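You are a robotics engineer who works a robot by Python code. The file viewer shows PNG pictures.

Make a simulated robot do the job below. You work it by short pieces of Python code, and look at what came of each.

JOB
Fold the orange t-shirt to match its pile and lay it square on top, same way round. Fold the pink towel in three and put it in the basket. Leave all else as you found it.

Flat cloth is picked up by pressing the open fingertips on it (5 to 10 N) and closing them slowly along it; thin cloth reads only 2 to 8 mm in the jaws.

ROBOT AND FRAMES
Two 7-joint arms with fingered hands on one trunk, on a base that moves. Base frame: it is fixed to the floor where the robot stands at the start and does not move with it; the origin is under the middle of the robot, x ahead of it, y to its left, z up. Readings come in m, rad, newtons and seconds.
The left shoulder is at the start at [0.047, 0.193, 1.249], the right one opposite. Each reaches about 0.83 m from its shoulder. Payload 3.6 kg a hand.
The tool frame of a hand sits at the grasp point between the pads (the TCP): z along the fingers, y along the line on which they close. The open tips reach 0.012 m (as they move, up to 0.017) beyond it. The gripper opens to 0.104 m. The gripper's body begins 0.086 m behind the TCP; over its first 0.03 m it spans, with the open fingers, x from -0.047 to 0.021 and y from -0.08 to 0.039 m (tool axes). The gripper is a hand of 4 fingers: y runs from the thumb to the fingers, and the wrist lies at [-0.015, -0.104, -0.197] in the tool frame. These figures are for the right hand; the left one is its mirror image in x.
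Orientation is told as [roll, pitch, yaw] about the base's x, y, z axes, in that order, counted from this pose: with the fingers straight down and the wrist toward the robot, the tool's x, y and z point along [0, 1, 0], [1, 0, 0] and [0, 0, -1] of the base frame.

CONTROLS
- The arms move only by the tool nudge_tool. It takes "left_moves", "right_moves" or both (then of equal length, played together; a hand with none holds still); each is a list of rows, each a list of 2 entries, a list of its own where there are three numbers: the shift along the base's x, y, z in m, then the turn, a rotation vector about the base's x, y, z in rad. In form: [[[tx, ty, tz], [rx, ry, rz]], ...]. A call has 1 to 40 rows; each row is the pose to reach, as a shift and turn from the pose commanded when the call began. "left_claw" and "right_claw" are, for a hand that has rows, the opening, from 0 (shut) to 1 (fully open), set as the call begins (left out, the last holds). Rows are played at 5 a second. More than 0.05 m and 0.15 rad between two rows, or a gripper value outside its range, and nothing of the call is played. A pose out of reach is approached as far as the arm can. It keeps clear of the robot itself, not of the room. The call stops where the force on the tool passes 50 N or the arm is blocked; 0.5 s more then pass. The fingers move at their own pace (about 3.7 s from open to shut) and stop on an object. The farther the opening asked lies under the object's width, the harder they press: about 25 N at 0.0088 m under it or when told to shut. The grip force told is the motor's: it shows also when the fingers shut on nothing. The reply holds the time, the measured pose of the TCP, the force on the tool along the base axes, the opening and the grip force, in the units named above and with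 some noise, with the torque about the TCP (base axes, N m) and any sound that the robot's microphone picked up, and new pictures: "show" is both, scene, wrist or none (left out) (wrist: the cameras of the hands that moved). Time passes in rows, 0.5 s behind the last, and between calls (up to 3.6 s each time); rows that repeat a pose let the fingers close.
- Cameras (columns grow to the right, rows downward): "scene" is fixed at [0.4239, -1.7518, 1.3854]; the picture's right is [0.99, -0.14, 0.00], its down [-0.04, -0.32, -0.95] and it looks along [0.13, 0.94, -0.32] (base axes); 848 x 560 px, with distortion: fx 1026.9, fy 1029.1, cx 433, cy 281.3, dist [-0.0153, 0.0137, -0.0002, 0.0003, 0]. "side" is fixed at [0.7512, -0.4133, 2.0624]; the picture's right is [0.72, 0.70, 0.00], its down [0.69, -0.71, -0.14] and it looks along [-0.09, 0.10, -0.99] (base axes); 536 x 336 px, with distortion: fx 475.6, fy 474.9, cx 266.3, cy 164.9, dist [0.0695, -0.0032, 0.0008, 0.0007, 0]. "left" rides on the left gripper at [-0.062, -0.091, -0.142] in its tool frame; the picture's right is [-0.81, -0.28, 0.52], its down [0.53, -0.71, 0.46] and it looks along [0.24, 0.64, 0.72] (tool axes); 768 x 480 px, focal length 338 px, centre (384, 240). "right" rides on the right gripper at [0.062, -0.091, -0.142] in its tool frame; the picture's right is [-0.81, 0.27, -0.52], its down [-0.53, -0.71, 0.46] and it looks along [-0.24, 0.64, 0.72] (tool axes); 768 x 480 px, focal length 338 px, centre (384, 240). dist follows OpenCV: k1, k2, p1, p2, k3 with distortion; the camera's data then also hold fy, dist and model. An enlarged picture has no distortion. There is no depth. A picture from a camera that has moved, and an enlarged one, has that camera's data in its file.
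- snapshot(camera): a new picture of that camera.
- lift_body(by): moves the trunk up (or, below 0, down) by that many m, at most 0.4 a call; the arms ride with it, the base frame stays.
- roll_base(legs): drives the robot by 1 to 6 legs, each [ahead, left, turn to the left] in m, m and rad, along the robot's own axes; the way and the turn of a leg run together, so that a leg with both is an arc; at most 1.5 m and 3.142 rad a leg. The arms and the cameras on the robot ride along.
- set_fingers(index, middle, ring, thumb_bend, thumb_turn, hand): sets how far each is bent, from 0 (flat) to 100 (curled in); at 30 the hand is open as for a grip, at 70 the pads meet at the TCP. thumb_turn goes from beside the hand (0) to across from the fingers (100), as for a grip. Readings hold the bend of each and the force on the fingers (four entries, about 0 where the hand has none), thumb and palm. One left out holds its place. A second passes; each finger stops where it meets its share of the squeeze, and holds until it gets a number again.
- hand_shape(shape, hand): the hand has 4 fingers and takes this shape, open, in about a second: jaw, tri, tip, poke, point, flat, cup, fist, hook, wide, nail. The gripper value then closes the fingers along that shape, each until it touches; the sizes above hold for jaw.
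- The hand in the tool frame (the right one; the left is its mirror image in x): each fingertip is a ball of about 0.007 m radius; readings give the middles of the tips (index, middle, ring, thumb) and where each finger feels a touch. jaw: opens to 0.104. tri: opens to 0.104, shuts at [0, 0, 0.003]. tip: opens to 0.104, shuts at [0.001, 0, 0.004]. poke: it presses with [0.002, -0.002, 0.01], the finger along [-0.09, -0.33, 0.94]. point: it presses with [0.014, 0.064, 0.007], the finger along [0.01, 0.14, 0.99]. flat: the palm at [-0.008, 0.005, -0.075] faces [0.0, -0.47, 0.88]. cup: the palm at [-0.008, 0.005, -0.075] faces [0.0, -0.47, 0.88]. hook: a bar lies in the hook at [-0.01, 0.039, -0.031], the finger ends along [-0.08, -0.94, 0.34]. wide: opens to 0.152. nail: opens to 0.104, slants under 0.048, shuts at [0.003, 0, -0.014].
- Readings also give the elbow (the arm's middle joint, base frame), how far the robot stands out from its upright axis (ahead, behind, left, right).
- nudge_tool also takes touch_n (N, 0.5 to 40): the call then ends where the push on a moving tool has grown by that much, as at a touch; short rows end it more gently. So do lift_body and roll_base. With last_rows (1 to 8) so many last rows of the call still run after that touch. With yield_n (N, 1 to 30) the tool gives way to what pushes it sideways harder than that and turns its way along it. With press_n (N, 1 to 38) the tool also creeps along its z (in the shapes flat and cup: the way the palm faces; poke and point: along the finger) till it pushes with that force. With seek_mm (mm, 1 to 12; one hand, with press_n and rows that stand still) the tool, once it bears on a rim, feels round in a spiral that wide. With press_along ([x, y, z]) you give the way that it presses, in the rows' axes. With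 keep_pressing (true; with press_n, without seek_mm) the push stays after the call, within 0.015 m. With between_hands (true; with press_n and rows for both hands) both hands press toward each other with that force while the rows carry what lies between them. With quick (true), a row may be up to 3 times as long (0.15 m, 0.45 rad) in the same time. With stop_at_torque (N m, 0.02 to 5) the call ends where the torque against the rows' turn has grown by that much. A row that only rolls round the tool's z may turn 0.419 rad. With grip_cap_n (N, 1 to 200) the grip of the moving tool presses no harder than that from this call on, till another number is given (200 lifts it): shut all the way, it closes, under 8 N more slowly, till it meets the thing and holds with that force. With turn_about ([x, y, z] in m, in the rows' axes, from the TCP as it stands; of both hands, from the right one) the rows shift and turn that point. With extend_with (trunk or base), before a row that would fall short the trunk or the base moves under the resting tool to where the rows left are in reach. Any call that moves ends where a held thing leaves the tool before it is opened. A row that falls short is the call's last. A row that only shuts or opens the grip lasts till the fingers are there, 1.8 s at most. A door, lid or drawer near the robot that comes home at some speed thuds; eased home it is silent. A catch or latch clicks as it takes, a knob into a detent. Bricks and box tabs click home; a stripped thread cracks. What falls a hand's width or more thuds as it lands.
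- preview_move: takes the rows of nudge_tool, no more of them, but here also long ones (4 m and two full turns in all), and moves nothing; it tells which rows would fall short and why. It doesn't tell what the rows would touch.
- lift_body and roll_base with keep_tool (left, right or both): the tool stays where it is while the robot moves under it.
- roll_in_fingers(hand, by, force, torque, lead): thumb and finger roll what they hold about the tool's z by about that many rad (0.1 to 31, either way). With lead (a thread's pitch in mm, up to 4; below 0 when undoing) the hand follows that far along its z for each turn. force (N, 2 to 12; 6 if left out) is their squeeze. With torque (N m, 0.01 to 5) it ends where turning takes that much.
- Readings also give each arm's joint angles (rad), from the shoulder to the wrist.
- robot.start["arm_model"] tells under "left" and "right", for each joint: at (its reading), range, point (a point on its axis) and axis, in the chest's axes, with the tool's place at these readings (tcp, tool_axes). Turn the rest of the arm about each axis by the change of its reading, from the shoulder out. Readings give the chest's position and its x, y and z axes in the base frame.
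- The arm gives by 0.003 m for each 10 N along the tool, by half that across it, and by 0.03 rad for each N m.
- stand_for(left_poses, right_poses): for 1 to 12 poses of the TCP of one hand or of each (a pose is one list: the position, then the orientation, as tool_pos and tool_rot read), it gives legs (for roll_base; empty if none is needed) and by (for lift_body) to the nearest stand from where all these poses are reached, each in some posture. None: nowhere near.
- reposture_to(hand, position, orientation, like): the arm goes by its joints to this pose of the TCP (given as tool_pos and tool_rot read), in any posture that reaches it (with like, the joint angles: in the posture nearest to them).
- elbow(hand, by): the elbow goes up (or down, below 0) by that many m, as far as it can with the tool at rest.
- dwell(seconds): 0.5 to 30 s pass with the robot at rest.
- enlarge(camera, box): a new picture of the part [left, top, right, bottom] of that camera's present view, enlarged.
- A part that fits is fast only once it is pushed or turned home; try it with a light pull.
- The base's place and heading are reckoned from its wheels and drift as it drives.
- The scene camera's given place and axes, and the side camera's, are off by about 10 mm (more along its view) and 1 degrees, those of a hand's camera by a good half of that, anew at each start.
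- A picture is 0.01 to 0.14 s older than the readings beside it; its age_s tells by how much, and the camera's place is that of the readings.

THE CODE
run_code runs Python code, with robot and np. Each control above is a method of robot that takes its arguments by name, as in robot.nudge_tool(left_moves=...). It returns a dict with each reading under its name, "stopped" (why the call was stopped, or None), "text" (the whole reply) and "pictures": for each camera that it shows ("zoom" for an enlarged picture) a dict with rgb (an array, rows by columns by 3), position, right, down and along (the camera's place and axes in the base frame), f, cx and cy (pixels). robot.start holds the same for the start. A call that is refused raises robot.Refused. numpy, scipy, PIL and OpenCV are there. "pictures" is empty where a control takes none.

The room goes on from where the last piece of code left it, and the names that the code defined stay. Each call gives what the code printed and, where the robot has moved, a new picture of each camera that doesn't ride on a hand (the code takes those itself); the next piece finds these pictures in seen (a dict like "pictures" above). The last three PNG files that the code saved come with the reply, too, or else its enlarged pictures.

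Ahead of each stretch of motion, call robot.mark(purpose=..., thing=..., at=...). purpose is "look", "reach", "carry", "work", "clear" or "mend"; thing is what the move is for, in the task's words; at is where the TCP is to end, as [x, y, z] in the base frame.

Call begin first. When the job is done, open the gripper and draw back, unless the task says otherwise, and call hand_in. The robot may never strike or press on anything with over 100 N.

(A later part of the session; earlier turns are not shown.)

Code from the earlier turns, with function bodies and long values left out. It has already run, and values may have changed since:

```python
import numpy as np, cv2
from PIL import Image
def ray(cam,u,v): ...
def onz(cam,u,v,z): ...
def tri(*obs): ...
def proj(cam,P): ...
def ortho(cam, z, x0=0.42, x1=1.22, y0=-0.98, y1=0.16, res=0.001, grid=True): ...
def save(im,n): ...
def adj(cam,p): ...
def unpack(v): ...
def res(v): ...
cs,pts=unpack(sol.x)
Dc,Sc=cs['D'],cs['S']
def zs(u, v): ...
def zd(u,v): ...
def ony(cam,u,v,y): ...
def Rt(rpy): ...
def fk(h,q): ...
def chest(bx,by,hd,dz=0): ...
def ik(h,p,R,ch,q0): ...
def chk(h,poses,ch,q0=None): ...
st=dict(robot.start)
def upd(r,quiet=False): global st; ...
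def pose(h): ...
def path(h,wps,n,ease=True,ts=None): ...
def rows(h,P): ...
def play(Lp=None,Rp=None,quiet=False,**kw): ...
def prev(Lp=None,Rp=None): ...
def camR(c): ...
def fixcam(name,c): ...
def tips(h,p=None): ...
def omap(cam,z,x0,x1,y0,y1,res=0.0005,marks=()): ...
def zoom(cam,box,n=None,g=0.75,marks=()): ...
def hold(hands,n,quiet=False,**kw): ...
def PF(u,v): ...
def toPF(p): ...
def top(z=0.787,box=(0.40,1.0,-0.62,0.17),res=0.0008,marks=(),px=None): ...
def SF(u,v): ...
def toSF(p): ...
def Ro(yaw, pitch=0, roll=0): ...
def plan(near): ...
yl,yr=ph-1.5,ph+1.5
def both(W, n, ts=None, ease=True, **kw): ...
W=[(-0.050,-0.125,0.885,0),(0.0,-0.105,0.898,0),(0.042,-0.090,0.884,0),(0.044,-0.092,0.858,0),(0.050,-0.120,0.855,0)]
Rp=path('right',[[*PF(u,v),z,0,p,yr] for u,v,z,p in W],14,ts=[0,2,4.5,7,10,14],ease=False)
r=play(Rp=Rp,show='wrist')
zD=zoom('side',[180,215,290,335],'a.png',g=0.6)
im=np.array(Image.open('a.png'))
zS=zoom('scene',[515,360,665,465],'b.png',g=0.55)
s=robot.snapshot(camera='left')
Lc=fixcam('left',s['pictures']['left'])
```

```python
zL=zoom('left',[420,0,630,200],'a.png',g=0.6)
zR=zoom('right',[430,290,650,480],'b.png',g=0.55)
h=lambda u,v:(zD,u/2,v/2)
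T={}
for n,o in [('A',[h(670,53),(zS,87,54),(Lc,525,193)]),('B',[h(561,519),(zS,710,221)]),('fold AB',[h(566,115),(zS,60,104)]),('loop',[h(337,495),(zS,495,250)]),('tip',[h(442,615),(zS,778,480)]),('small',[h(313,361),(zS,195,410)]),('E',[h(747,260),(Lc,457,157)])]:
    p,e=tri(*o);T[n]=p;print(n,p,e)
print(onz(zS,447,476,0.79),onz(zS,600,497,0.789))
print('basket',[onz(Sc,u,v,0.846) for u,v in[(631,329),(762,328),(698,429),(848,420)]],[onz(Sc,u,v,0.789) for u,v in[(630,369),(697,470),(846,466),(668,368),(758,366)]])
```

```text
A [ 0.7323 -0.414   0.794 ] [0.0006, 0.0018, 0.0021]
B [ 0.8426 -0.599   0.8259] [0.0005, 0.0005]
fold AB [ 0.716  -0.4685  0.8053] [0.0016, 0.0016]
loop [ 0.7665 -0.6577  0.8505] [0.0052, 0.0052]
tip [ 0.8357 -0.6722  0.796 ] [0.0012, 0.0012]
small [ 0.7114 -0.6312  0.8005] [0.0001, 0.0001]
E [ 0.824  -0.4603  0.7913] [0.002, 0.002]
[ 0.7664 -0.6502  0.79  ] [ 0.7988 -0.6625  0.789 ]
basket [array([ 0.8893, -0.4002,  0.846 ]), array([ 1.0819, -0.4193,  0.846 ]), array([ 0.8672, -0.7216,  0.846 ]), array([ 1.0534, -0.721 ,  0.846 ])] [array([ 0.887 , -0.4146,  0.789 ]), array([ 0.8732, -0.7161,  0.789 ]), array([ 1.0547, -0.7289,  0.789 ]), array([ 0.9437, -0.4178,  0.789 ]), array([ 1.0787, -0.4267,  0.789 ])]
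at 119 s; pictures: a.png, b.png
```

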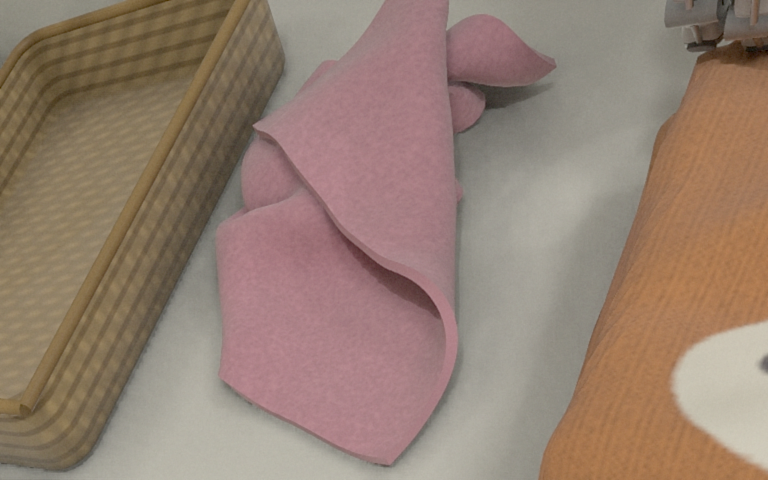

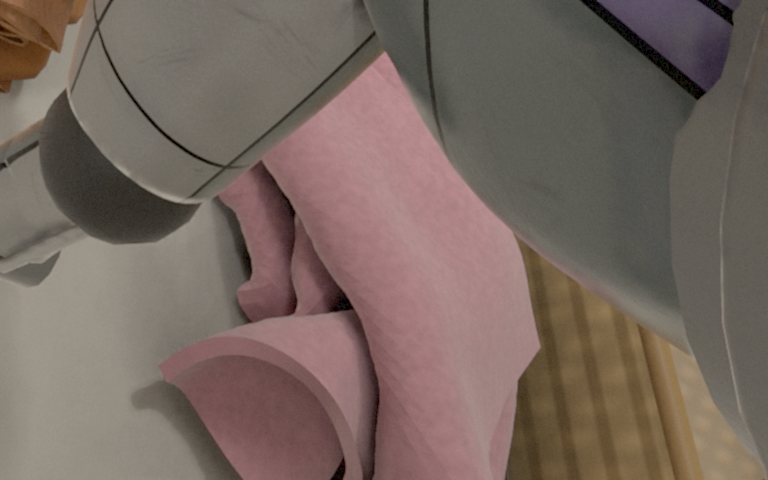

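```python
def match(cA,pa,cB,polyB):
    best=None
    P=np.array(polyB,float)
    for i in range(len(P)-1):
        for s in np.linspace(0,1,30):
            q=P[i]*(1-s)+P[i+1]*s;p,e=tri((cA,*pa),(cB,*q))
            o,d=ray(cA,*pa);err=np.linalg.norm(np.cross(p-o,d))
            if best is None or err<best[0]: best=(err,p)
    return best[1],round(best[0],4)
edgeD=np.array([(561,519),(500,514),(450,511),(400,510),(360,506),(337,497)])/2
for pa in[(710,224),(680,240),(650,254),(610,268),(570,275),(535,262),(500,252),(470,275)]: print('top',pa,match(zS,pa,zD,edgeD))
lowD=np.array([(442,615),(490,592),(550,562),(585,515),(612,460)])/2
for pa in[(778,470),(779,400),(772,345),(745,290),(715,240)]: print('low ridge',pa,match(zS,pa,zD,lowD))
lowE=np.array([(440,612),(425,580),(408,540),(388,512)])/2
for pa in[(750,445),(700,445),(640,460),(590,460)]: print('low edge',pa,match(zS,pa,zD,lowE))
for b in[(0.27,-0.40,-0.092,0),(0.28,-0.44,-0.092,0),(0.27,-0.40,-0.092,-0.08)]:
    print(b)
    chk('right',[[0.81,-0.62,0.84,0,-0.7,1.3],[0.81,-0.62,0.84,0,-0.7,1.5],[0.80,-0.62,1.0,0,-0.6,1.2],[0.78,-0.58,1.25,0,-0.7,0.9]],chest(*b),st['right_joint angles'])
    chk('left',[[0.746,-0.449,0.795,0,0,-0.47],[0.75,-0.42,1.0,0,-0.2,-0.4],[0.80,-0.36,1.25,0,-0.6,-0.3]],chest(*b),st['left_joint angles'])
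```

```text
top (710, 224) (array([ 0.8426, -0.5991,  0.8252]), np.float64(0.0005))
top (680, 240) (array([ 0.8334, -0.6062,  0.8249]), np.float64(0.0001))
top (650, 254) (array([ 0.8237, -0.6139,  0.8255]), np.float64(0.0))
top (610, 268) (array([ 0.8105, -0.6245,  0.8277]), np.float64(0.0))
top (570, 275) (array([ 0.7975, -0.6351,  0.8317]), np.float64(0.0001))
top (535, 262) (array([ 0.786 , -0.6439,  0.8398]), np.float64(0.0))
top (500, 252) (array([ 0.7752, -0.6511,  0.8463]), np.float64(0.0001))
top (470, 275) (array([ 0.7671, -0.6561,  0.8435]), np.float64(0.0))
low ridge (778, 470) (array([ 0.8558, -0.6228,  0.7716]), np.float64(0.0))
low ridge (779, 400) (array([ 0.8548, -0.6217,  0.7895]), np.float64(0.0002))
low ridge (772, 345) (array([ 0.8534, -0.6186,  0.8024]), np.float64(0.0))
low ridge (745, 290) (array([ 0.8512, -0.604 ,  0.8098]), np.float64(0.0))
low ridge (715, 240) (array([ 0.8486, -0.5888,  0.8159]), np.float64(0.0001))
low edge (750, 445) (array([ 0.8308, -0.6693,  0.8037]), np.float64(0.0001))
low edge (700, 445) (array([ 0.8203, -0.6657,  0.8025]), np.float64(0.0))
low edge (640, 460) (array([ 0.8079, -0.6618,  0.7975]), np.float64(0.0))
low edge (590, 460) (array([ 0.7972, -0.6583,  0.7964]), np.float64(0.0))
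(0.27, -0.4, -0.092, 0)
r [ 0.81 -0.62  0.84  0.   -0.7   1.3 ] err 0.004 marg 0.21 [ 1.2   0.33 -0.26  0.25  1.78 -1.55 -2.03] elb [ 0.54 -0.72  1.08] wr [ 0.76 -0.82  0.93]
r [ 0.81 -0.62  0.84  0.   -0.7   1.5 ] err 0.019 marg 0.17 [ 1.26  0.32 -0.29  0.21  1.69 -1.63 -2.08] elb [ 0.55 -0.71  1.09] wr [ 0.78 -0.81  0.95]
r [ 0.8  -0.62  1.    0.   -0.6   1.2 ] err 0.000 marg 0.67 [ 0.96  0.6  -0.26  1.32  1.82 -1.34 -1.21] elb [ 0.46 -0.78  1.05] wr [ 0.74 -0.81  1.1 ]
r [ 0.78 -0.58  1.25  0.   -0.7   0.9 ] err 0.000 marg 0.63 [ 1.23  0.77 -0.25  1.88  1.61 -1.12 -0.28] elb [ 0.48 -0.83  1.13] wr [ 0.66 -0.75  1.33]
l [ 0.75 -0.45  0.8   0.    0.   -0.47] err 0.000 marg 0.84 [ 1.06  0.44 -1.3   1.66  0.31 -1.06  0.91] elb [ 0.55 -0.13  1.03] wr [ 0.66 -0.39  0.99]
l [ 0.75 -0.42  1.    0.   -0.2  -0.4 ] err 0.000 marg 0.33 [ 1.37  0.65 -1.24  2.19  0.45 -1.4   1.09] elb [ 0.58 -0.07  1.12] wr [ 0.63 -0.35  1.17]
l [ 0.8  -0.36  1.25  0.   -0.6  -0.3 ] err 0.000 marg 0.24 [ 1.85  0.85 -1.09  2.27  0.67 -1.4   1.13] elb [ 0.58 -0.02  1.25] wr [ 0.62 -0.29  1.35]
(0.28, -0.44, -0.092, 0)
r [ 0.81 -0.62  0.84  0.   -0.7   1.3 ] err 0.000 marg 0.56 [ 1.03  0.35 -0.32  0.59  1.87 -1.44 -1.87] elb [ 0.51 -0.75  1.04] wr [ 0.77 -0.82  0.92]
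r [ 0.81 -0.62  0.84  0.   -0.7   1.5 ] err 0.010 marg 0.18 [ 1.25  0.27 -0.34  0.22  1.74 -1.62 -2.07] elb [ 0.56 -0.73  1.08] wr [ 0.79 -0.82  0.94]
r [ 0.8  -0.62  1.    0.   -0.6   1.2 ] err 0.000 marg 0.74 [ 0.9   0.58 -0.28  1.46  1.77 -1.26 -1.11] elb [ 0.46 -0.82  1.04] wr [ 0.74 -0.81  1.1 ]
r [ 0.78 -0.58  1.25  0.   -0.7   0.9 ] err 0.000 marg 0.53 [ 1.24  0.72 -0.29  1.98  1.5  -1.11 -0.14] elb [ 0.5  -0.85  1.12] wr [ 0.66 -0.75  1.33]
l [ 0.75 -0.45  0.8   0.    0.   -0.47] err 0.000 marg 0.75 [ 1.01  0.56 -1.27  1.77  0.31 -1.04  0.89] elb [ 0.54 -0.13  1.04] wr [ 0.66 -0.39  0.99]
l [ 0.75 -0.42  1.    0.   -0.2  -0.4 ] err 0.000 marg 0.23 [ 1.3   0.79 -1.18  2.28  0.47 -1.35  1.06] elb [ 0.57 -0.07  1.12] wr [ 0.63 -0.35  1.17]
l [ 0.8  -0.36  1.25  0.   -0.6  -0.3 ] err 0.000 marg 0.18 [ 1.78  0.99 -1.    2.33  0.74 -1.35  1.07] elb [ 0.56 -0.03  1.24] wr [ 0.62 -0.29  1.35]
(0.27, -0.4, -0.092, -0.08)
r [ 0.81 -0.62  0.84  0.   -0.7   1.3 ] err 0.000 marg 0.53 [ 1.06  0.48 -0.34  0.82  1.94 -1.47 -1.65] elb [ 0.49 -0.75  0.97] wr [ 0.77 -0.82  0.92]
r [ 0.81 -0.62  0.84  0.   -0.7   1.5 ] err 0.003 marg 0.22 [ 1.36  0.35 -0.41  0.26  1.83 -1.74 -1.94] elb [ 0.56 -0.72  1.04] wr [ 0.8  -0.83  0.93]
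r [ 0.8  -0.62  1.    0.   -0.6   1.2 ] err 0.000 marg 0.67 [ 1.08  0.69 -0.31  1.42  1.88 -1.33 -1.02] elb [ 0.47 -0.81  1.01] wr [ 0.74 -0.81  1.1 ]
r [ 0.78 -0.58  1.25  0.   -0.7   0.9 ] err 0.000 marg 0.74 [ 1.52  0.79 -0.38  1.77  1.68 -1.17 -0.18] elb [ 0.5  -0.83  1.11] wr [ 0.66 -0.75  1.33]
l [ 0.75 -0.45  0.8   0.    0.   -0.47] err 0.000 marg 0.66 [ 1.25  0.5  -1.35  1.86  0.46 -1.22  0.98] elb [ 0.58 -0.11  1.  ] wr [ 0.66 -0.39  0.99]
l [ 0.75 -0.42  1.    0.   -0.2  -0.4 ] err 0.000 marg 0.29 [ 1.71  0.67 -1.33  2.22  0.72 -1.43  1.2 ] elb [ 0.61 -0.07  1.12] wr [ 0.63 -0.35  1.17]
l [ 0.8  -0.36  1.25  0.   -0.6  -0.3 ] err 0.000 marg 0.38 [ 2.12  0.81 -1.13  2.13  0.9  -1.41  1.08] elb [ 0.58 -0.03  1.23] wr [ 0.62 -0.29  1.35]
at 119 s; pictures: none, as the robot has not moved
```

```python
robot.mark(purpose='clear',thing='orange t-shirt',at=[0.625,-0.625,0.905])
r=play(Rp=path('right',[[0.617,-0.594,0.878,0,-0.05,1.41],[0.625,-0.625,0.905,0,-0.25,1.38]],4),right_claw=0.39,quiet=True)
robot.mark(purpose='reach',thing='pink towel',at=[0.815,-0.602,0.834])
r=upd(robot.roll_base(legs=[[0.104,-0.104,0.0]]));print(r['robot x, y, heading'])
yB,pB=1.3,-0.8;dB=np.array([np.cos(yB),np.sin(yB)]);gB=np.array([0.815,-0.602]);gA=np.array([0.746,-0.443]);yA=-0.47
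Lp=path('left',[[*gA,0.85,0,0,yA]],9);Rp=path('right',[[*(gB-0.055*dB),0.848,0,pB,yB]],9)
prev(Lp,Rp)
```

```text
t 121.8 stopped None
  left [0.8226, -0.3523, 0.9492] [-0.003, -0.004, -0.801] F [-0.1, 0.4, -0.2] w 0.0223 gf 0.0 ff [0.0, 0.0, 0.0, 0.1, 0.0, 0.0]
  right [0.717, -0.7364, 0.9046] [-0.007, -0.251, 1.379] F [-0.2, -0.1, -0.1] w 0.0391 gf 0.0 ff [0.1, 0.0, 0.0, 0.0, 0.0, 0.0]
[0.288, -0.4455, -0.095]
every row is in reach
left fingertips at the last pose, as now bent (base frame): [[0.759, -0.456, 0.846], [0.767, -0.441, 0.847], [0.775, -0.426, 0.85], [0.729, -0.434, 0.847]]
right fingertips at the last pose, as now bent (base frame): [[0.8, -0.632, 0.866], [0.817, -0.637, 0.865], [0.832, -0.642, 0.868], [0.796, -0.671, 0.826]]
at 122 s; pictures: scene, side
```

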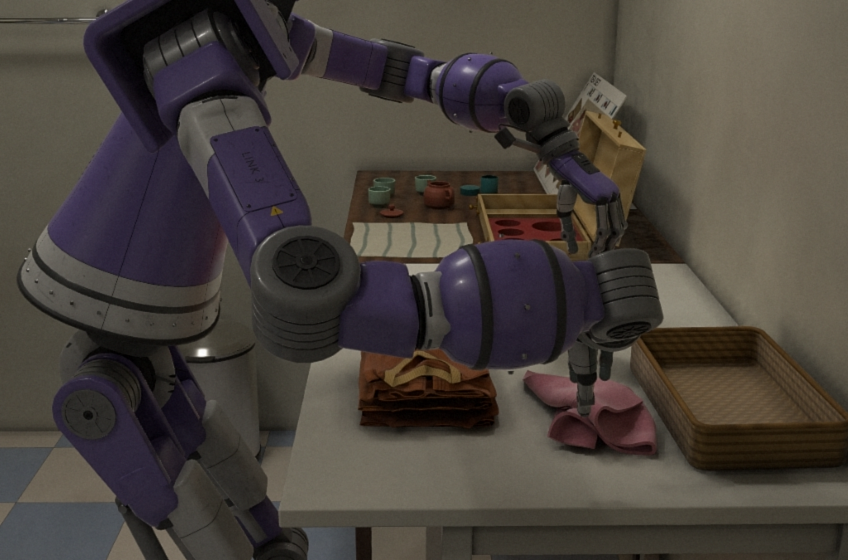

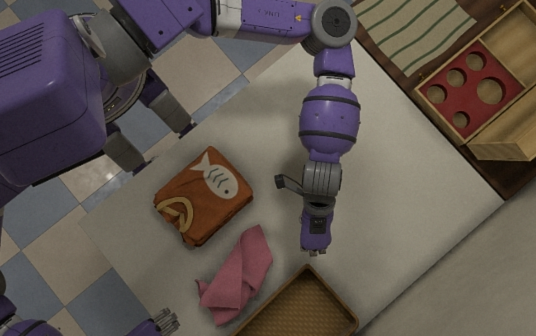

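```python
Lp=path('left',[[*gA,0.85,0,0,yA]],9);Rp=path('right',[[0.778,-0.70,0.868,0,-0.62,1.33],[*(gB-0.058*dB),0.843,0,pB,yB]],9)
r=play(Lp,Rp,left_claw=0.35,show='wrist');P10=r['pictures']
Lc,Rc=fixcam('left',P10['left']),fixcam('right',P10['right'])
save(omap(Lc,0.789,0.65,0.9,-0.58,-0.33,res=0.0004,marks=tips('left')),'a.png')
fin=tips('right',[*gB,0.833,0,pB,yB]);print(fin)
edge=np.array([(0.8426,-0.599,0.822),(0.8237,-0.6139,0.822),(0.8105,-0.6245,0.824),(0.7975,-0.635,0.828),(0.786,-0.644,0.836)])
zR=zoom('right',[230,180,530,420],'b.png',g=0.55,marks=np.vstack([edge,fin]))
zS=zoom('scene',[515,340,685,465],'c.png',g=0.55,marks=np.vstack([tips('right'),tips('left')])+[0,0,0.004])
```

```text
t 124.0 stopped None
  left [0.7458, -0.4432, 0.8505] [-0.002, -0.002, -0.471] F [-0.4, 0.2, 0.3] w 0.037 gf 0.0 ff [0.0, 0.0, 0.1, 0.1, 0.0, 0.0]
  right [0.7995, -0.6573, 0.8441] [-0.005, -0.803, 1.305] F [0.0, 0.4, -0.2] w 0.0391 gf 0.0 ff [0.0, 0.1, 0.0, 0.1, 0.0, 0.0]
   ["left joints allow a turn about the tool's z of: [3.491, -1.222]", "right joints allow a turn about the tool's z of: [1.222, 0.0]"]
[[ 0.8152 -0.5788  0.8505]
 [ 0.8316 -0.5834  0.8496]
 [ 0.8466 -0.5902  0.852 ]
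 [ 0.8102 -0.619   0.8107]]
at 124 s; pictures: scene, side, a.png, b.png, c.png
```

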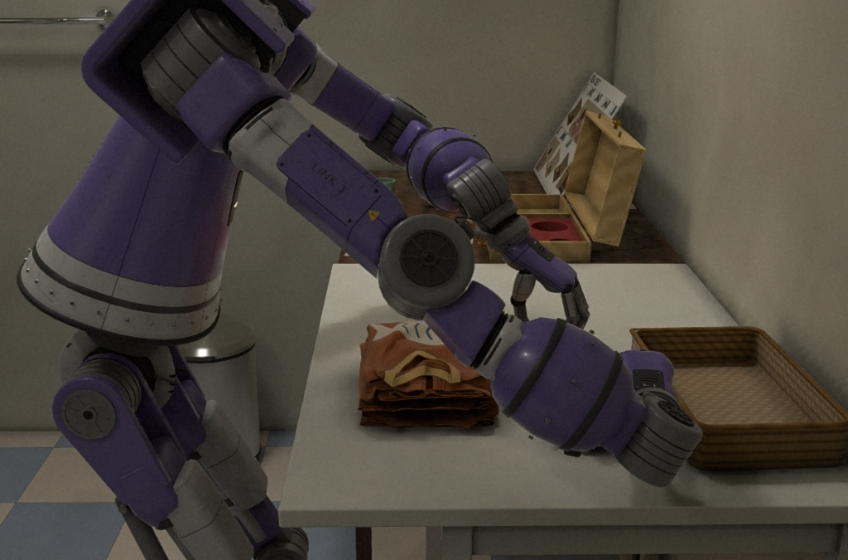

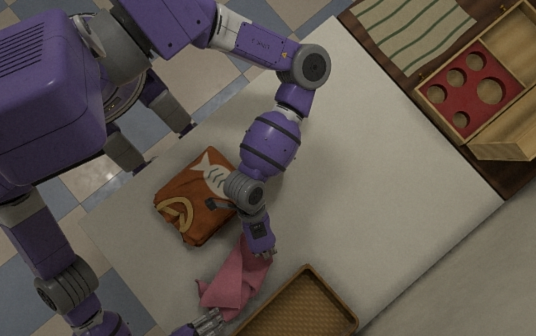

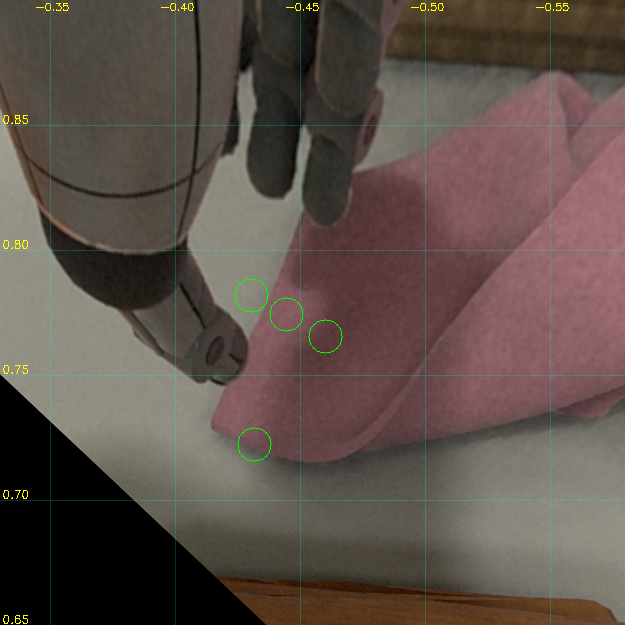

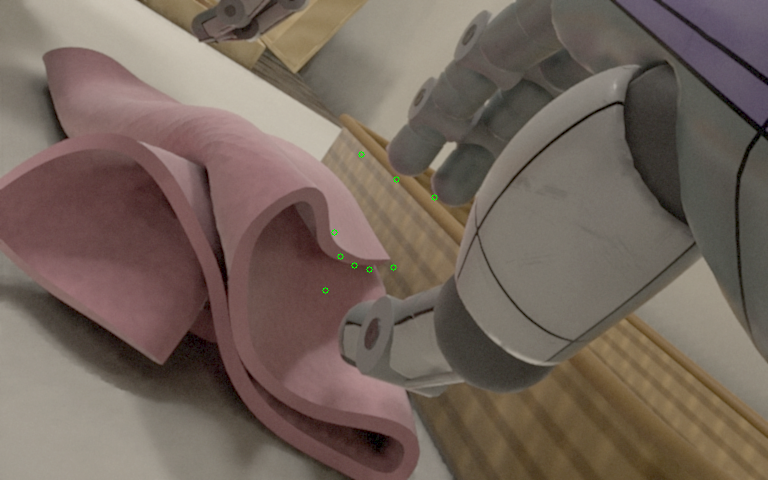

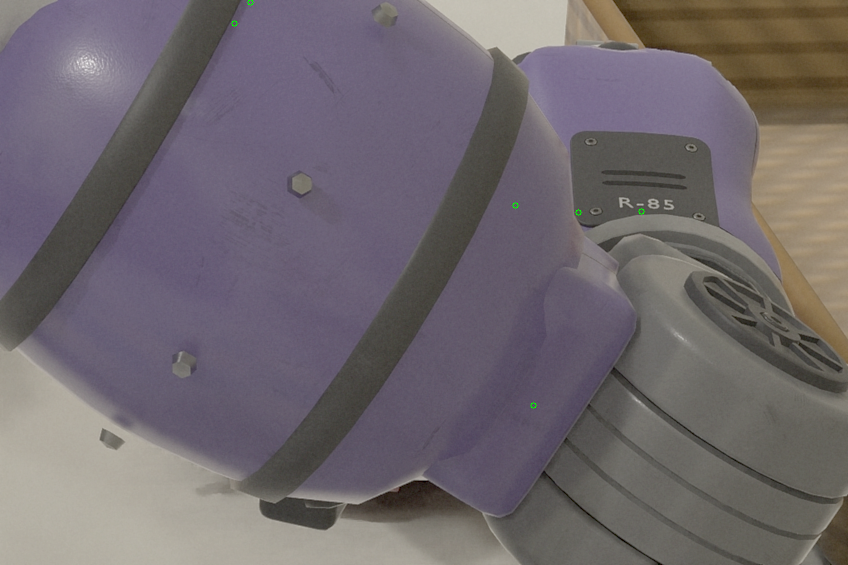

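```python
gA=np.array([0.749,-0.447])
Lp=path('left',[[*gA,0.800,0,0,yA]],6);Rp=path('right',[[*(gB-0.025*dB),0.836,0,pB,yB],[*(gB+0.002*dB),0.835,0,pB,yB]],6)
r=play(Lp,Rp,show='wrist')
zR=zoom('right',[230,180,530,420],'a.png',g=0.55)
zL=zoom('left',[250,180,550,420],'b.png',g=0.55)
```

```text
t 125.8 stopped None
  left [0.7496, -0.447, 0.7998] [-0.002, -0.002, -0.473] F [-0.1, 0.0, -0.2] w 0.037 gf 0.1 ff [0.1, 0.0, 0.1, 0.0, 0.0, 0.1]
  right [0.8157, -0.6008, 0.8342] [0.007, -0.799, 1.295] F [-0.1, 0.3, -0.3] w 0.0391 gf 0.1 ff [0.0, 0.0, 0.0, 0.1, 0.1, 0.0]
   ["left joints allow a turn about the tool's z of: [0.698, -2.618]", "right joints allow a turn about the tool's z of: [1.047, 0.0]"]
at 126 s; pictures: scene, side, a.png, b.png
```

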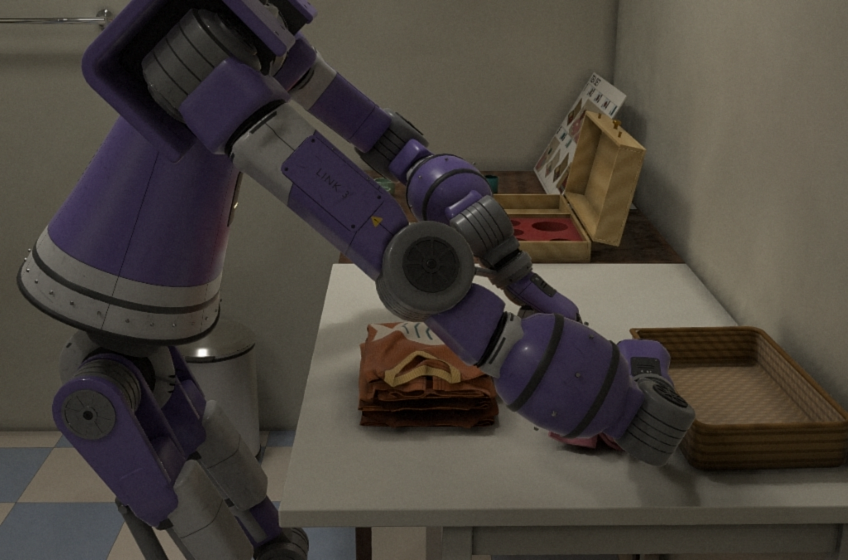

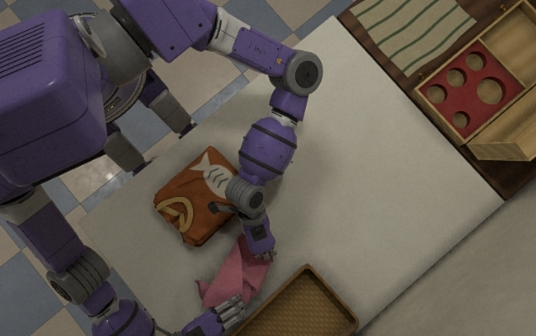

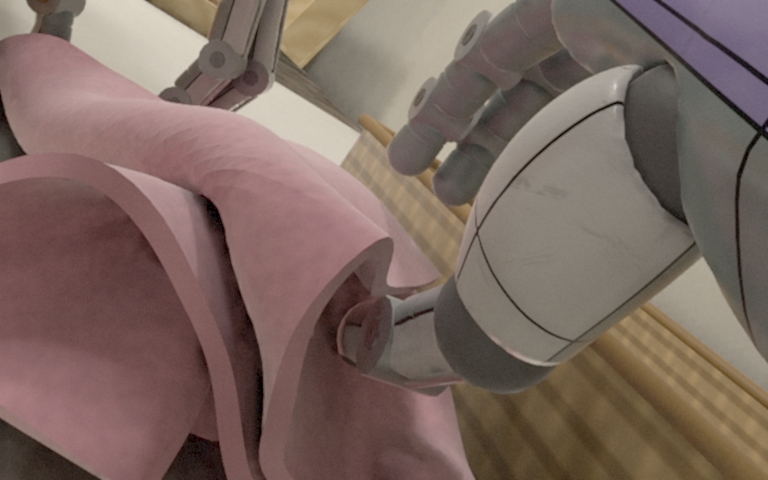

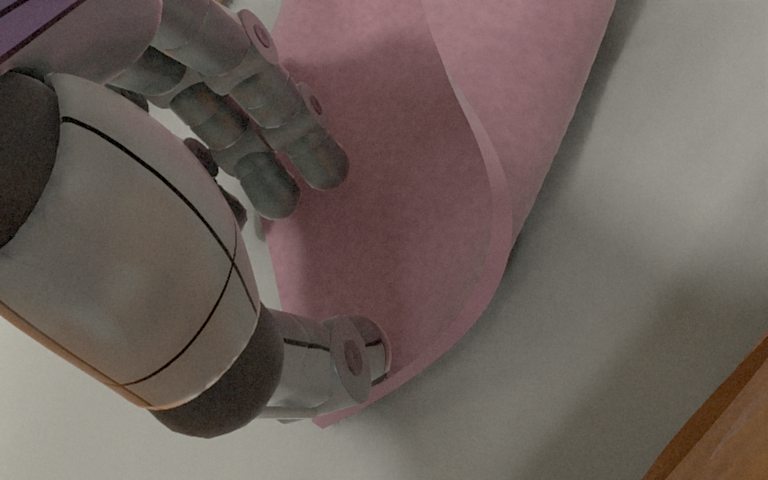

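```python
r=hold(['right'],7,right_claw=0,grip_cap_n=12)
print(r['right_fingertips'])
r=hold(['left'],4,press_n=6.5)
if r['left_contact_force'][2]<4.5: r=hold(['left'],3,press_n=6.5)
r=hold(['left'],6,press_n=6.5,left_claw=0,grip_cap_n=12)
print(r['left_fingertips'])
zR=zoom('right',[230,180,530,420],'a.png',g=0.55)
zL=zoom('left',[250,180,550,420],'b.png',g=0.55)
```

```text
t 129.1 stopped None
  left [0.7496, -0.4469, 0.7997] [-0.002, -0.002, -0.473] F [-0.3, 0.2, -0.1] w 0.037 gf 0.1 ff [0.1, 0.1, 0.1, 0.0, 0.1, 0.0]
  right [0.8157, -0.6007, 0.8342] [0.007, -0.799, 1.295] F [-0.1, 0.3, -0.2] w 0.0 gf 11.6 ff [0.1, 0.1, 0.1, 0.0, 0.0, 0.0]
   ["right joints allow a turn about the tool's z of: [1.047, 0.0]"]
[[0.0063, 0.0055, 0.0045], [-0.011, -0.0007, 0.0022], [-0.0267, 0.0001, 0.0004], [0.0007, -0.0063, 0.0038]]
t 130.2 stopped None
  left [0.7499, -0.4475, 0.7944] [-0.002, -0.007, -0.473] F [0.6, 1.3, 6.8] w 0.0375 gf 0.0 ff [0.0, 0.0, 0.0, 0.0, 0.1, 0.0]
  right [0.8153, -0.6006, 0.8342] [0.007, -0.799, 1.295] F [0.0, 0.6, -0.4] w 0.0 gf 12.2 ff [0.0, 0.0, 0.0, 0.1, 0.0, 0.1]
   ["left joints allow a turn about the tool's z of: [0.698, -1.745]"]
t 133.6 stopped None
  left [0.7503, -0.4479, 0.7957] [-0.003, -0.005, -0.473] F [0.9, -0.5, 5.6] w 0.0 gf 12.2 ff [0.0, 0.1, 0.0, 0.0, 0.1, 0.0]
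  right [0.8156, -0.6008, 0.8342] [0.007, -0.799, 1.295] F [0.0, 0.4, -0.2] w 0.0 gf 11.8 ff [0.1, 0.0, 0.0, 0.0, 0.0, 0.0]
   ["left joints allow a turn about the tool's z of: [0.698, -2.094]"]
[[-0.0068, 0.0062, 0.0046], [0.0115, 0.0071, 0.0045], [0.0285, -0.0004, 0.0], [0.0001, -0.0093, 0.0037]]
at 134 s; pictures: scene, side, a.png, b.png
```

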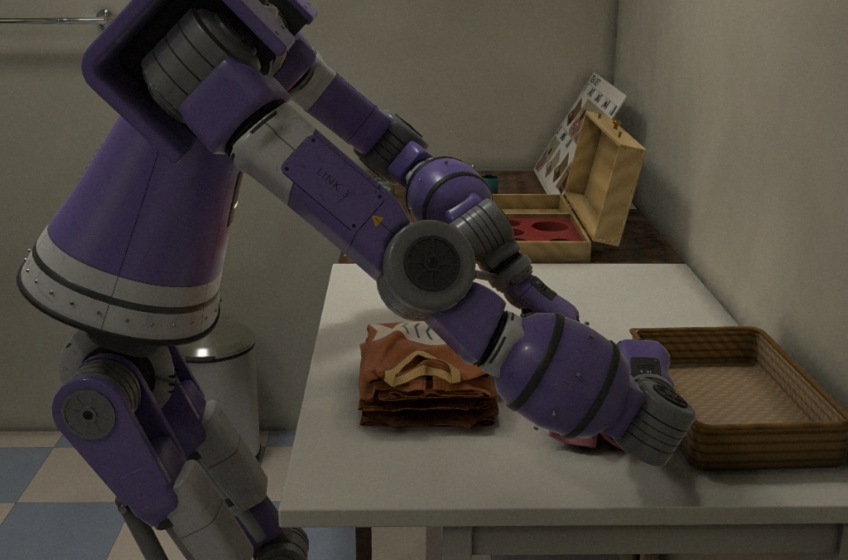

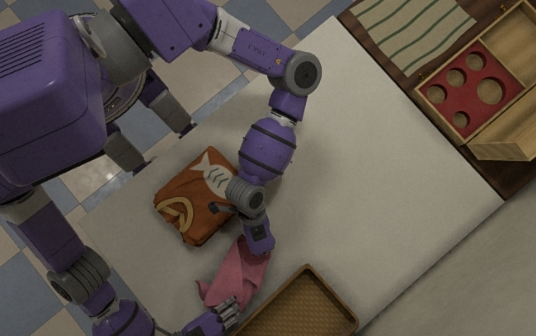

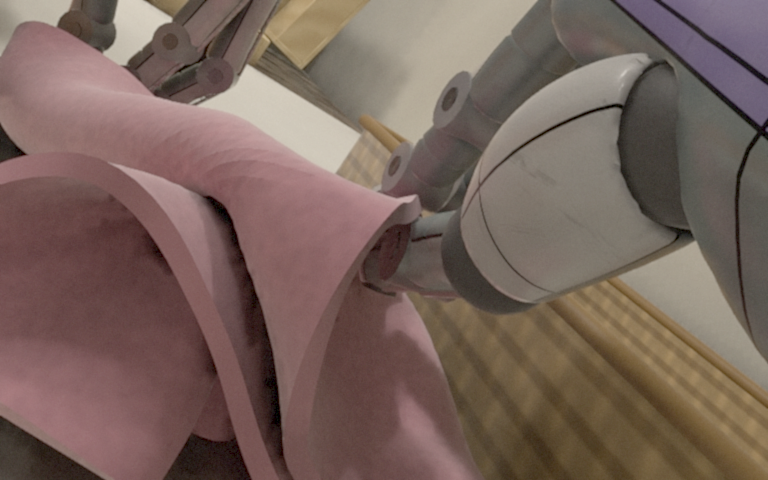

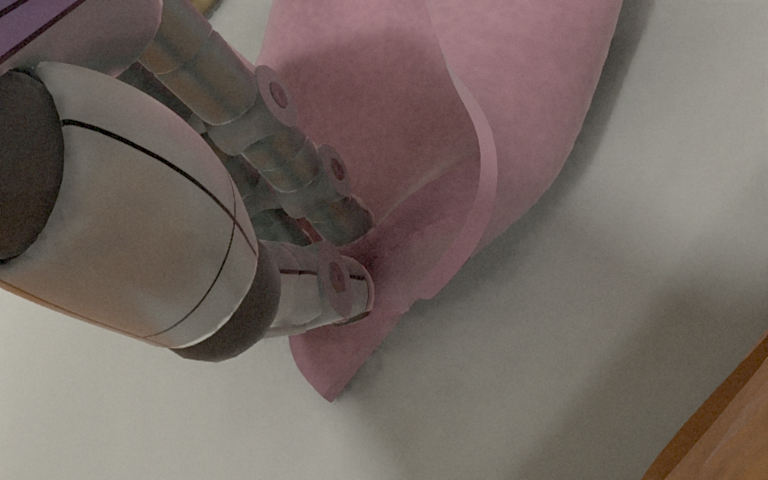

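```python
robot.mark(purpose='work',thing='pink towel',at=[0.79,-0.56,1.22])
Lp=path('left',[[0.758,-0.435,0.85,0,-0.03,-0.47],[0.785,-0.395,0.97,0,-0.2,-0.45]],9);Rp=path('right',[[0.80,-0.60,0.875,0,-0.76,1.28],[0.772,-0.588,0.97,0,-0.65,1.2]],9)
prev(Lp,Rp)
r=play(Lp,Rp,show='wrist')
save(np.vstack([r['pictures']['left']['rgb'],r['pictures']['right']['rgb']]),'a.png')
```

```text
every row is in reach
left fingertips at the last pose, as now bent (base frame): [[0.787, -0.403, 0.963], [0.796, -0.386, 0.964], [0.796, -0.368, 0.966], [0.776, -0.39, 0.961]]
right fingertips at the last pose, as now bent (base frame): [[0.768, -0.579, 0.969], [0.782, -0.59, 0.968], [0.797, -0.597, 0.97], [0.77, -0.59, 0.963]]
t 135.9 stopped None
  left [0.7841, -0.3934, 0.9665] [0.003, -0.194, -0.443] F [-0.1, 0.0, -0.3] w 0.0 gf 12.3 ff [0.1, 0.0, 0.1, 0.0, 0.0, 0.0]
  right [0.7715, -0.5877, 0.97] [-0.007, -0.649, 1.206] F [0.0, 0.1, -0.3] w 0.0 gf 11.7 ff [0.0, 0.0, 0.0, 0.0, 0.1, 0.0]
   ["left joints allow a turn about the tool's z of: [3.84, -1.92]", "right joints allow a turn about the tool's z of: [0.524, -2.269]"]
at 136 s; pictures: scene, side, a.png
```

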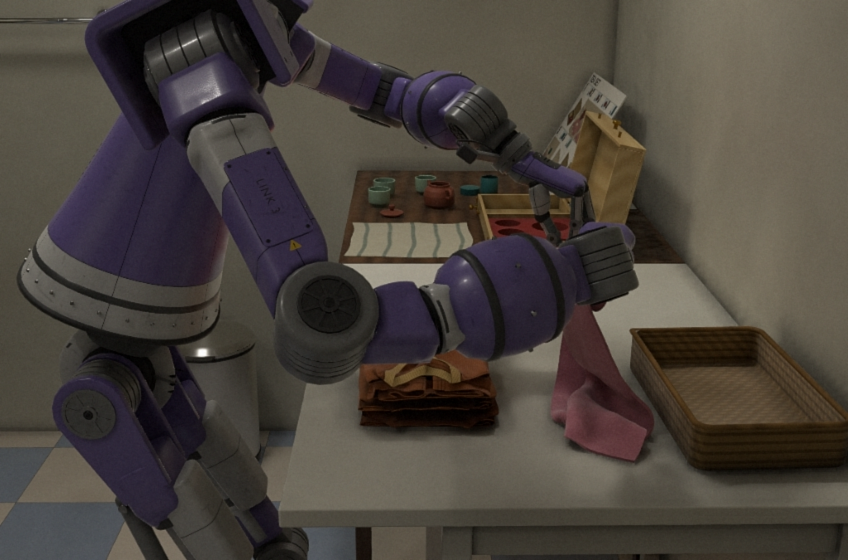

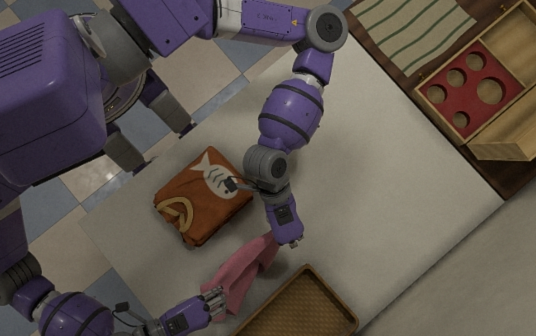

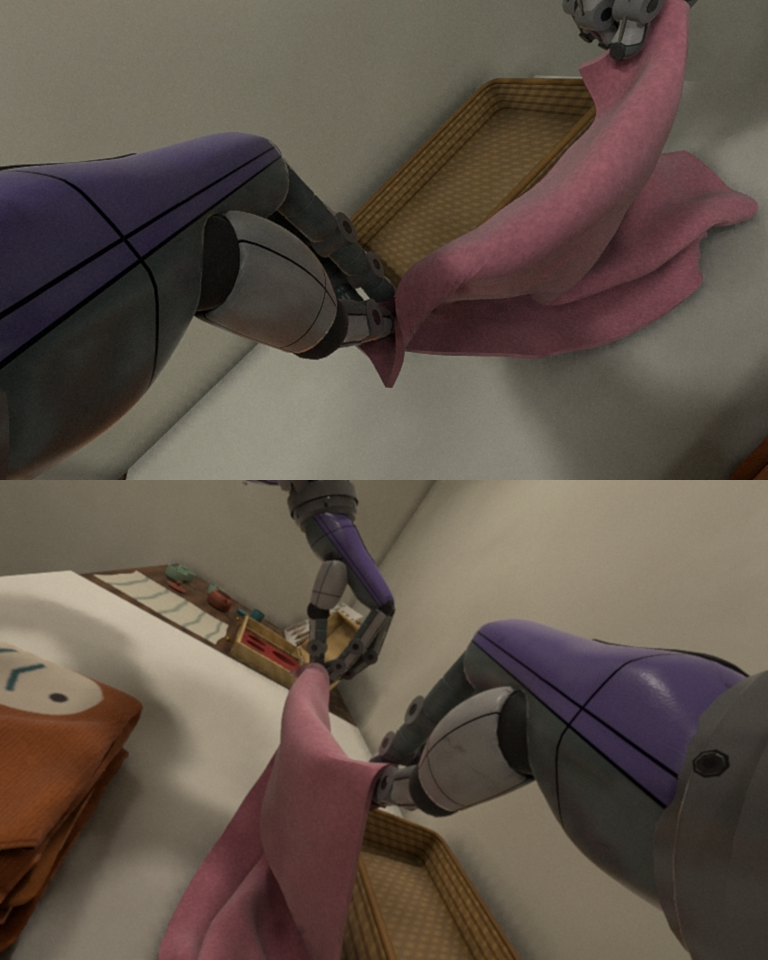

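```python
Lp=path('left',[[0.80,-0.375,1.10,0,-0.35,-0.4],[0.825,-0.345,1.235,0,-0.5,-0.35]],12);Rp=path('right',[[0.783,-0.578,1.10,0,-0.65,1.1],[0.807,-0.55,1.235,0,-0.65,1.0]],12)
prev(Lp,Rp)
r=play(Lp,Rp,show='wrist')
save(np.vstack([r['pictures']['left']['rgb'],r['pictures']['right']['rgb']]),'a.png')
zS=zoom('scene',[440,30,760,430],'b.png',g=0.6)
```

```text
every row is in reach
left fingertips at the last pose, as now bent (base frame): [[0.829, -0.354, 1.233], [0.837, -0.337, 1.234], [0.834, -0.319, 1.235], [0.819, -0.343, 1.227]]
right fingertips at the last pose, as now bent (base frame): [[0.805, -0.54, 1.234], [0.817, -0.555, 1.233], [0.83, -0.565, 1.235], [0.805, -0.552, 1.228]]
t 138.9 stopped None
  left [0.8249, -0.3451, 1.2351] [0.002, -0.501, -0.351] F [0.3, 0.3, -0.4] w 0.0 gf 11.9 ff [0.1, 0.0, 0.0, 0.0, 0.0, 0.0]
  right [0.8078, -0.5496, 1.2352] [0.003, -0.653, 0.998] F [-0.1, 0.3, -0.4] w 0.0 gf 11.9 ff [0.0, 0.0, 0.0, 0.1, 0.0, 0.0]
   ["left joints allow a turn about the tool's z of: [3.665, -2.094]", "right joints allow a turn about the tool's z of: [2.967, -2.793]"]
at 140 s; pictures: scene, side, a.png, b.png
```

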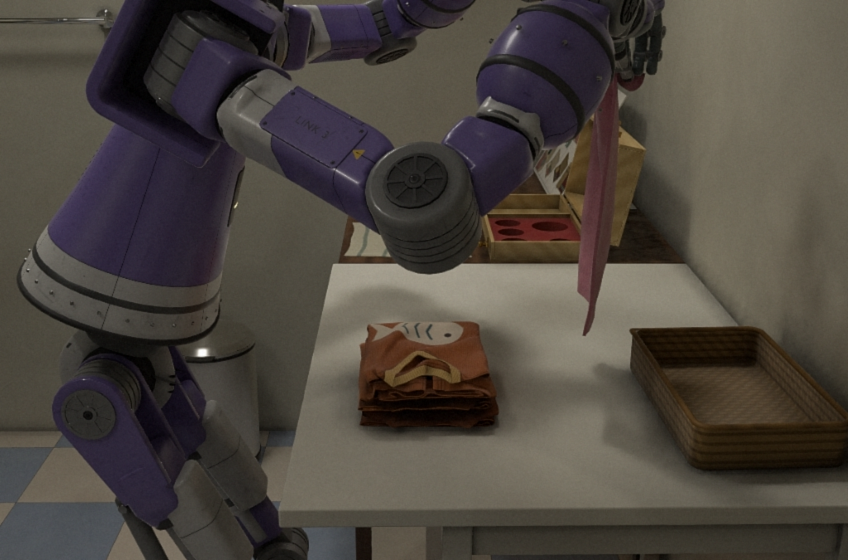

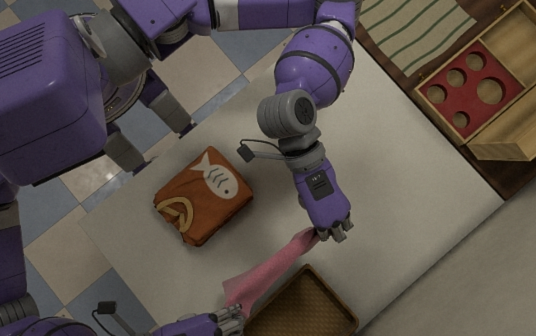

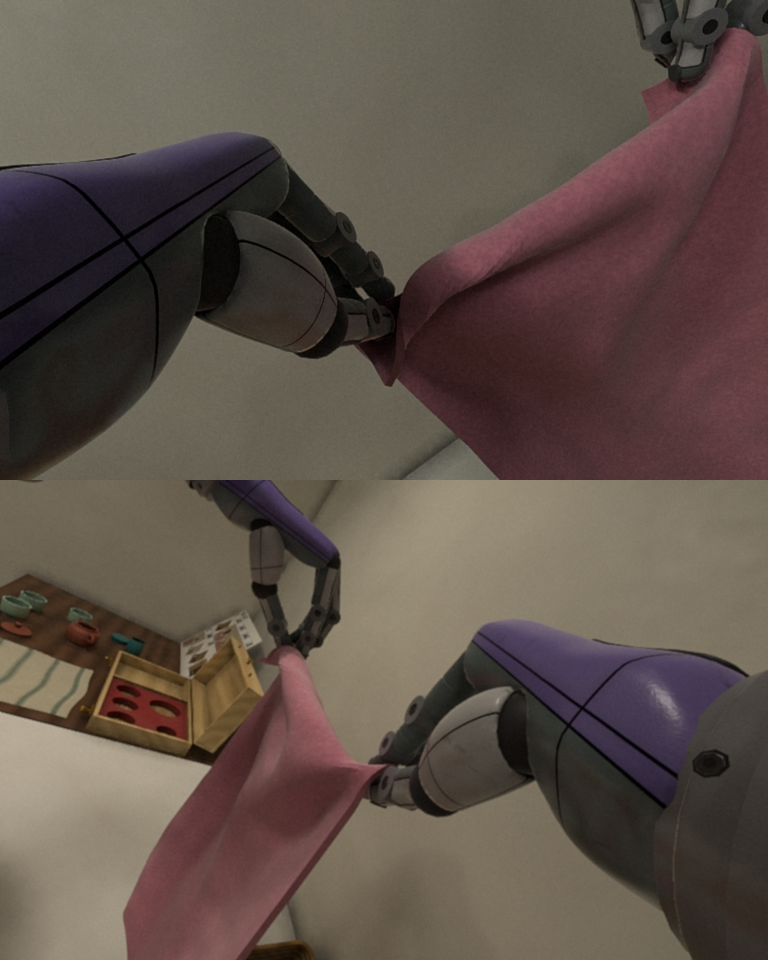

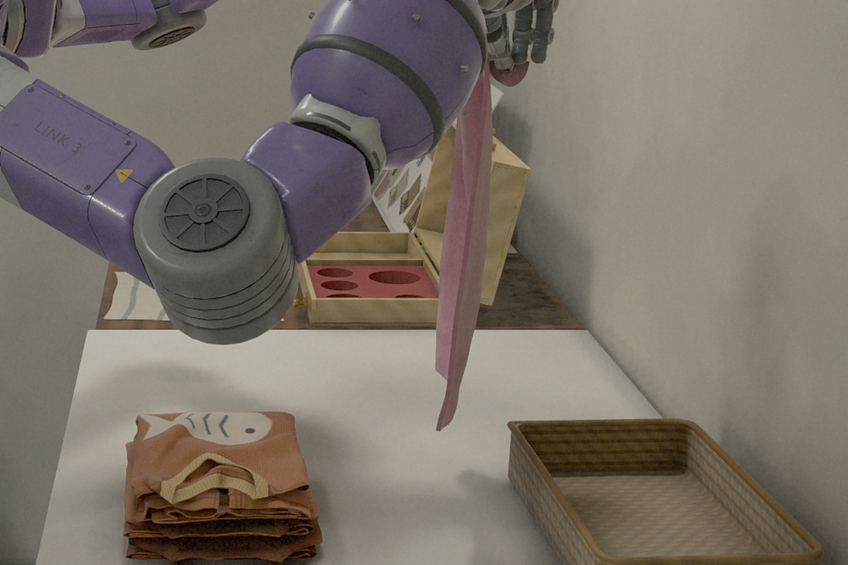

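```python
P11=r['pictures'];Lc,Rc=fixcam('left',P11['left']),fixcam('right',P11['right'])
print('C',tri((zS,438,430),(Dc,223,283)))
print('D',tri((zS,437,372),(Rc,124,436)))
print('Btip',tri((Lc,643,91),(zS,527,68)))
print('Atip',tri((Lc,390,386),(Rc,261,180)))
zD=zoom('side',[205,205,355,336],'a.png',g=0.6)
zL=zoom('left',[330,0,768,400],'b.png',g=0.5)
zR=zoom('right',[200,130,440,360],'c.png',g=0.5)
```

```text
C (array([ 0.7659, -0.571 ,  0.9099]), [0.0017, 0.0017])
D (array([ 0.8144, -0.3712,  0.8935]), [0.0036, 0.0036])
Btip (array([ 0.8328, -0.5444,  1.2266]), [0.0005, 0.0005])
Atip (array([ 0.8103, -0.3282,  1.2069]), [0.0025, 0.0025])
at 141 s; pictures: a.png, b.png, c.png
```

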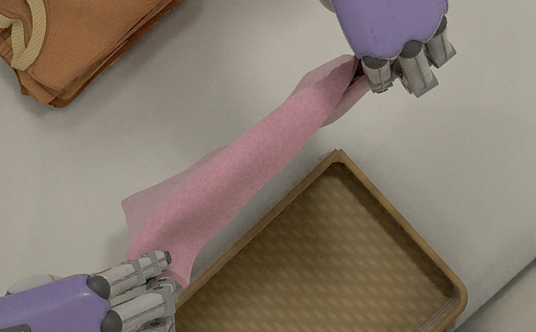

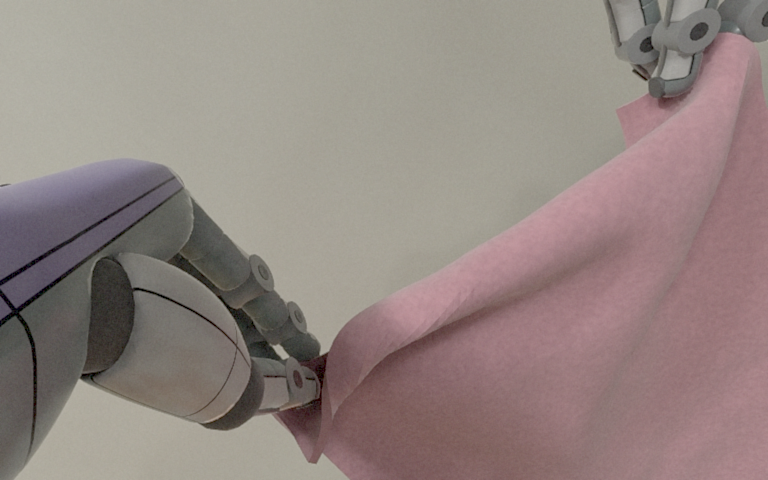

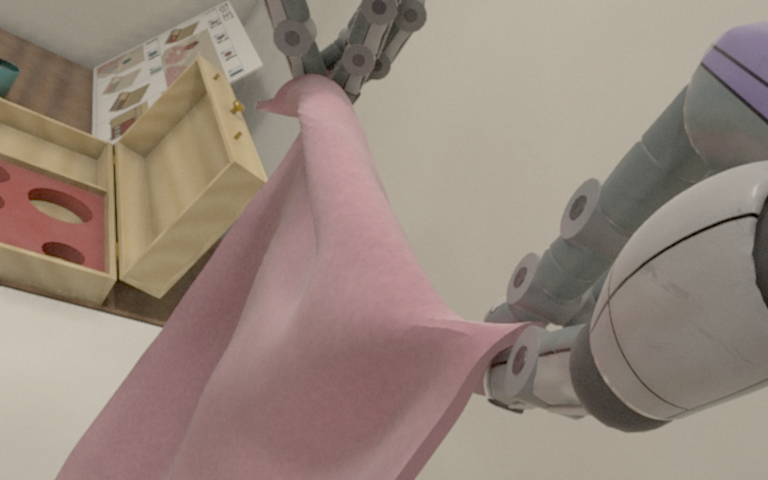

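```python
print('feet',onz(Dc,240,42,0.04),onz(Dc,208,70,0.04),onz(Dc,232,46,0.04),onz(Dc,222,30,0.04))
print('white leg',onz(cs['R'],130,270,0.0),'brown leg',onz(cs['R'],62,298,0.0))
print('right-end leg',ony(Sc,443,545,-0.70),ony(Sc,472,545,-0.70))
b=(0.32,-0.107,-0.095,0)
vl,vr=0.478,0.272
LP=[[*PF(0.36,vl),1.13,0,-0.4,-0.35],[*PF(0.2,vl),0.97,0,-0.2,-0.35],[*PF(0.08,vl),0.88,0,0,-0.35],[*PF(0.17,vl),0.81,0,0.2,-0.35],[*PF(0.31,vl),0.795,0,0,-0.08]]
RP=[[*PF(0.36,vr),1.13,0,-0.55,1.0],[*PF(0.2,vr),0.97,0,-0.4,1.0],[*PF(0.08,vr),0.88,0,-0.35,1.1],[*PF(0.17,vr),0.81,0,-0.4,1.2],[*PF(0.31,vr),0.795,0,0,-0.08]]
chk('left',LP,chest(*b),st['left_joint angles']);chk('right',RP,chest(*b),st['right_joint angles'])
```

```text
feet [0.1028 0.105  0.04  ] [ 0.0907 -0.0844  0.04  ] [0.0902 0.0673 0.04  ] [0.0069 0.0893 0.04  ]
white leg [0.6678 0.097  0.    ] brown leg [0.5238 0.1685 0.    ]
right-end leg [ 0.5715 -0.7     0.7001] [ 0.6066 -0.7     0.6973]
l [ 0.97 -0.02  1.13  0.   -0.4  -0.35] err 0.000 marg 0.76 [ 1.61  0.82 -1.09  1.76  0.79 -1.    0.7 ] elb [0.63 0.27 1.19] wr [0.82 0.06 1.27]
l [ 0.81 -0.    0.97  0.   -0.2  -0.35] err 0.000 marg 0.28 [ 1.23  1.04 -1.17  2.23  0.49 -1.09  1.02] elb [0.56 0.32 1.14] wr [0.69 0.06 1.14]
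l [ 0.69  0.01  0.88  0.    0.   -0.35] err 0.000 marg 0.12 [ 0.94  1.09 -1.24  2.39  0.3  -1.18  1.13] elb [0.52 0.33 1.11] wr [0.6  0.06 1.08]
l [ 0.78 -0.    0.81  0.    0.2  -0.35] err 0.000 marg 0.68 [ 1.08  0.82 -1.24  1.84  0.64 -1.1   0.81] elb [0.57 0.27 1.08] wr [0.73 0.03 1.02]
l [ 0.92 -0.01  0.8   0.    0.   -0.08] err 0.000 marg 0.94 [ 1.13  0.54 -1.15  1.34  0.43 -0.94  0.93] elb [0.61 0.2  1.06] wr [0.82 0.01 0.99]
r [ 0.96 -0.22  1.13  0.   -0.55  1.  ] err 0.000 marg 0.87 [ 1.43  0.46 -0.64  1.25  1.62 -1.05 -0.71] elb [ 0.6  -0.45  1.14] wr [ 0.86 -0.39  1.24]
r [ 0.8  -0.21  0.97  0.   -0.4   1.  ] err 0.000 marg 0.60 [ 0.91  0.76 -0.7   1.91  1.34 -0.83 -0.45] elb [ 0.48 -0.52  1.06] wr [ 0.72 -0.36  1.11]
r [ 0.68 -0.2   0.88  0.   -0.35  1.1 ] err 0.000 marg 0.40 [ 0.58  0.91 -0.78  2.11  1.23 -0.64 -0.53] elb [ 0.4  -0.54  1.05] wr [ 0.62 -0.35  1.03]
r [ 0.77 -0.21  0.81  0.   -0.4   1.2 ] err 0.000 marg 0.97 [ 0.68  0.57 -0.65  1.51  1.6  -0.87 -1.21] elb [ 0.45 -0.47  1.  ] wr [ 0.72 -0.37  0.95]
r [ 0.91 -0.22  0.8   0.    0.   -0.08] err 0.000 marg 0.56 [ 0.95  0.16 -0.73  1.23  0.11 -1.09  0.68] elb [ 0.54 -0.35  1.01] wr [ 0.8  -0.22  0.99]
at 141 s; pictures: none, as the robot has not moved
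```

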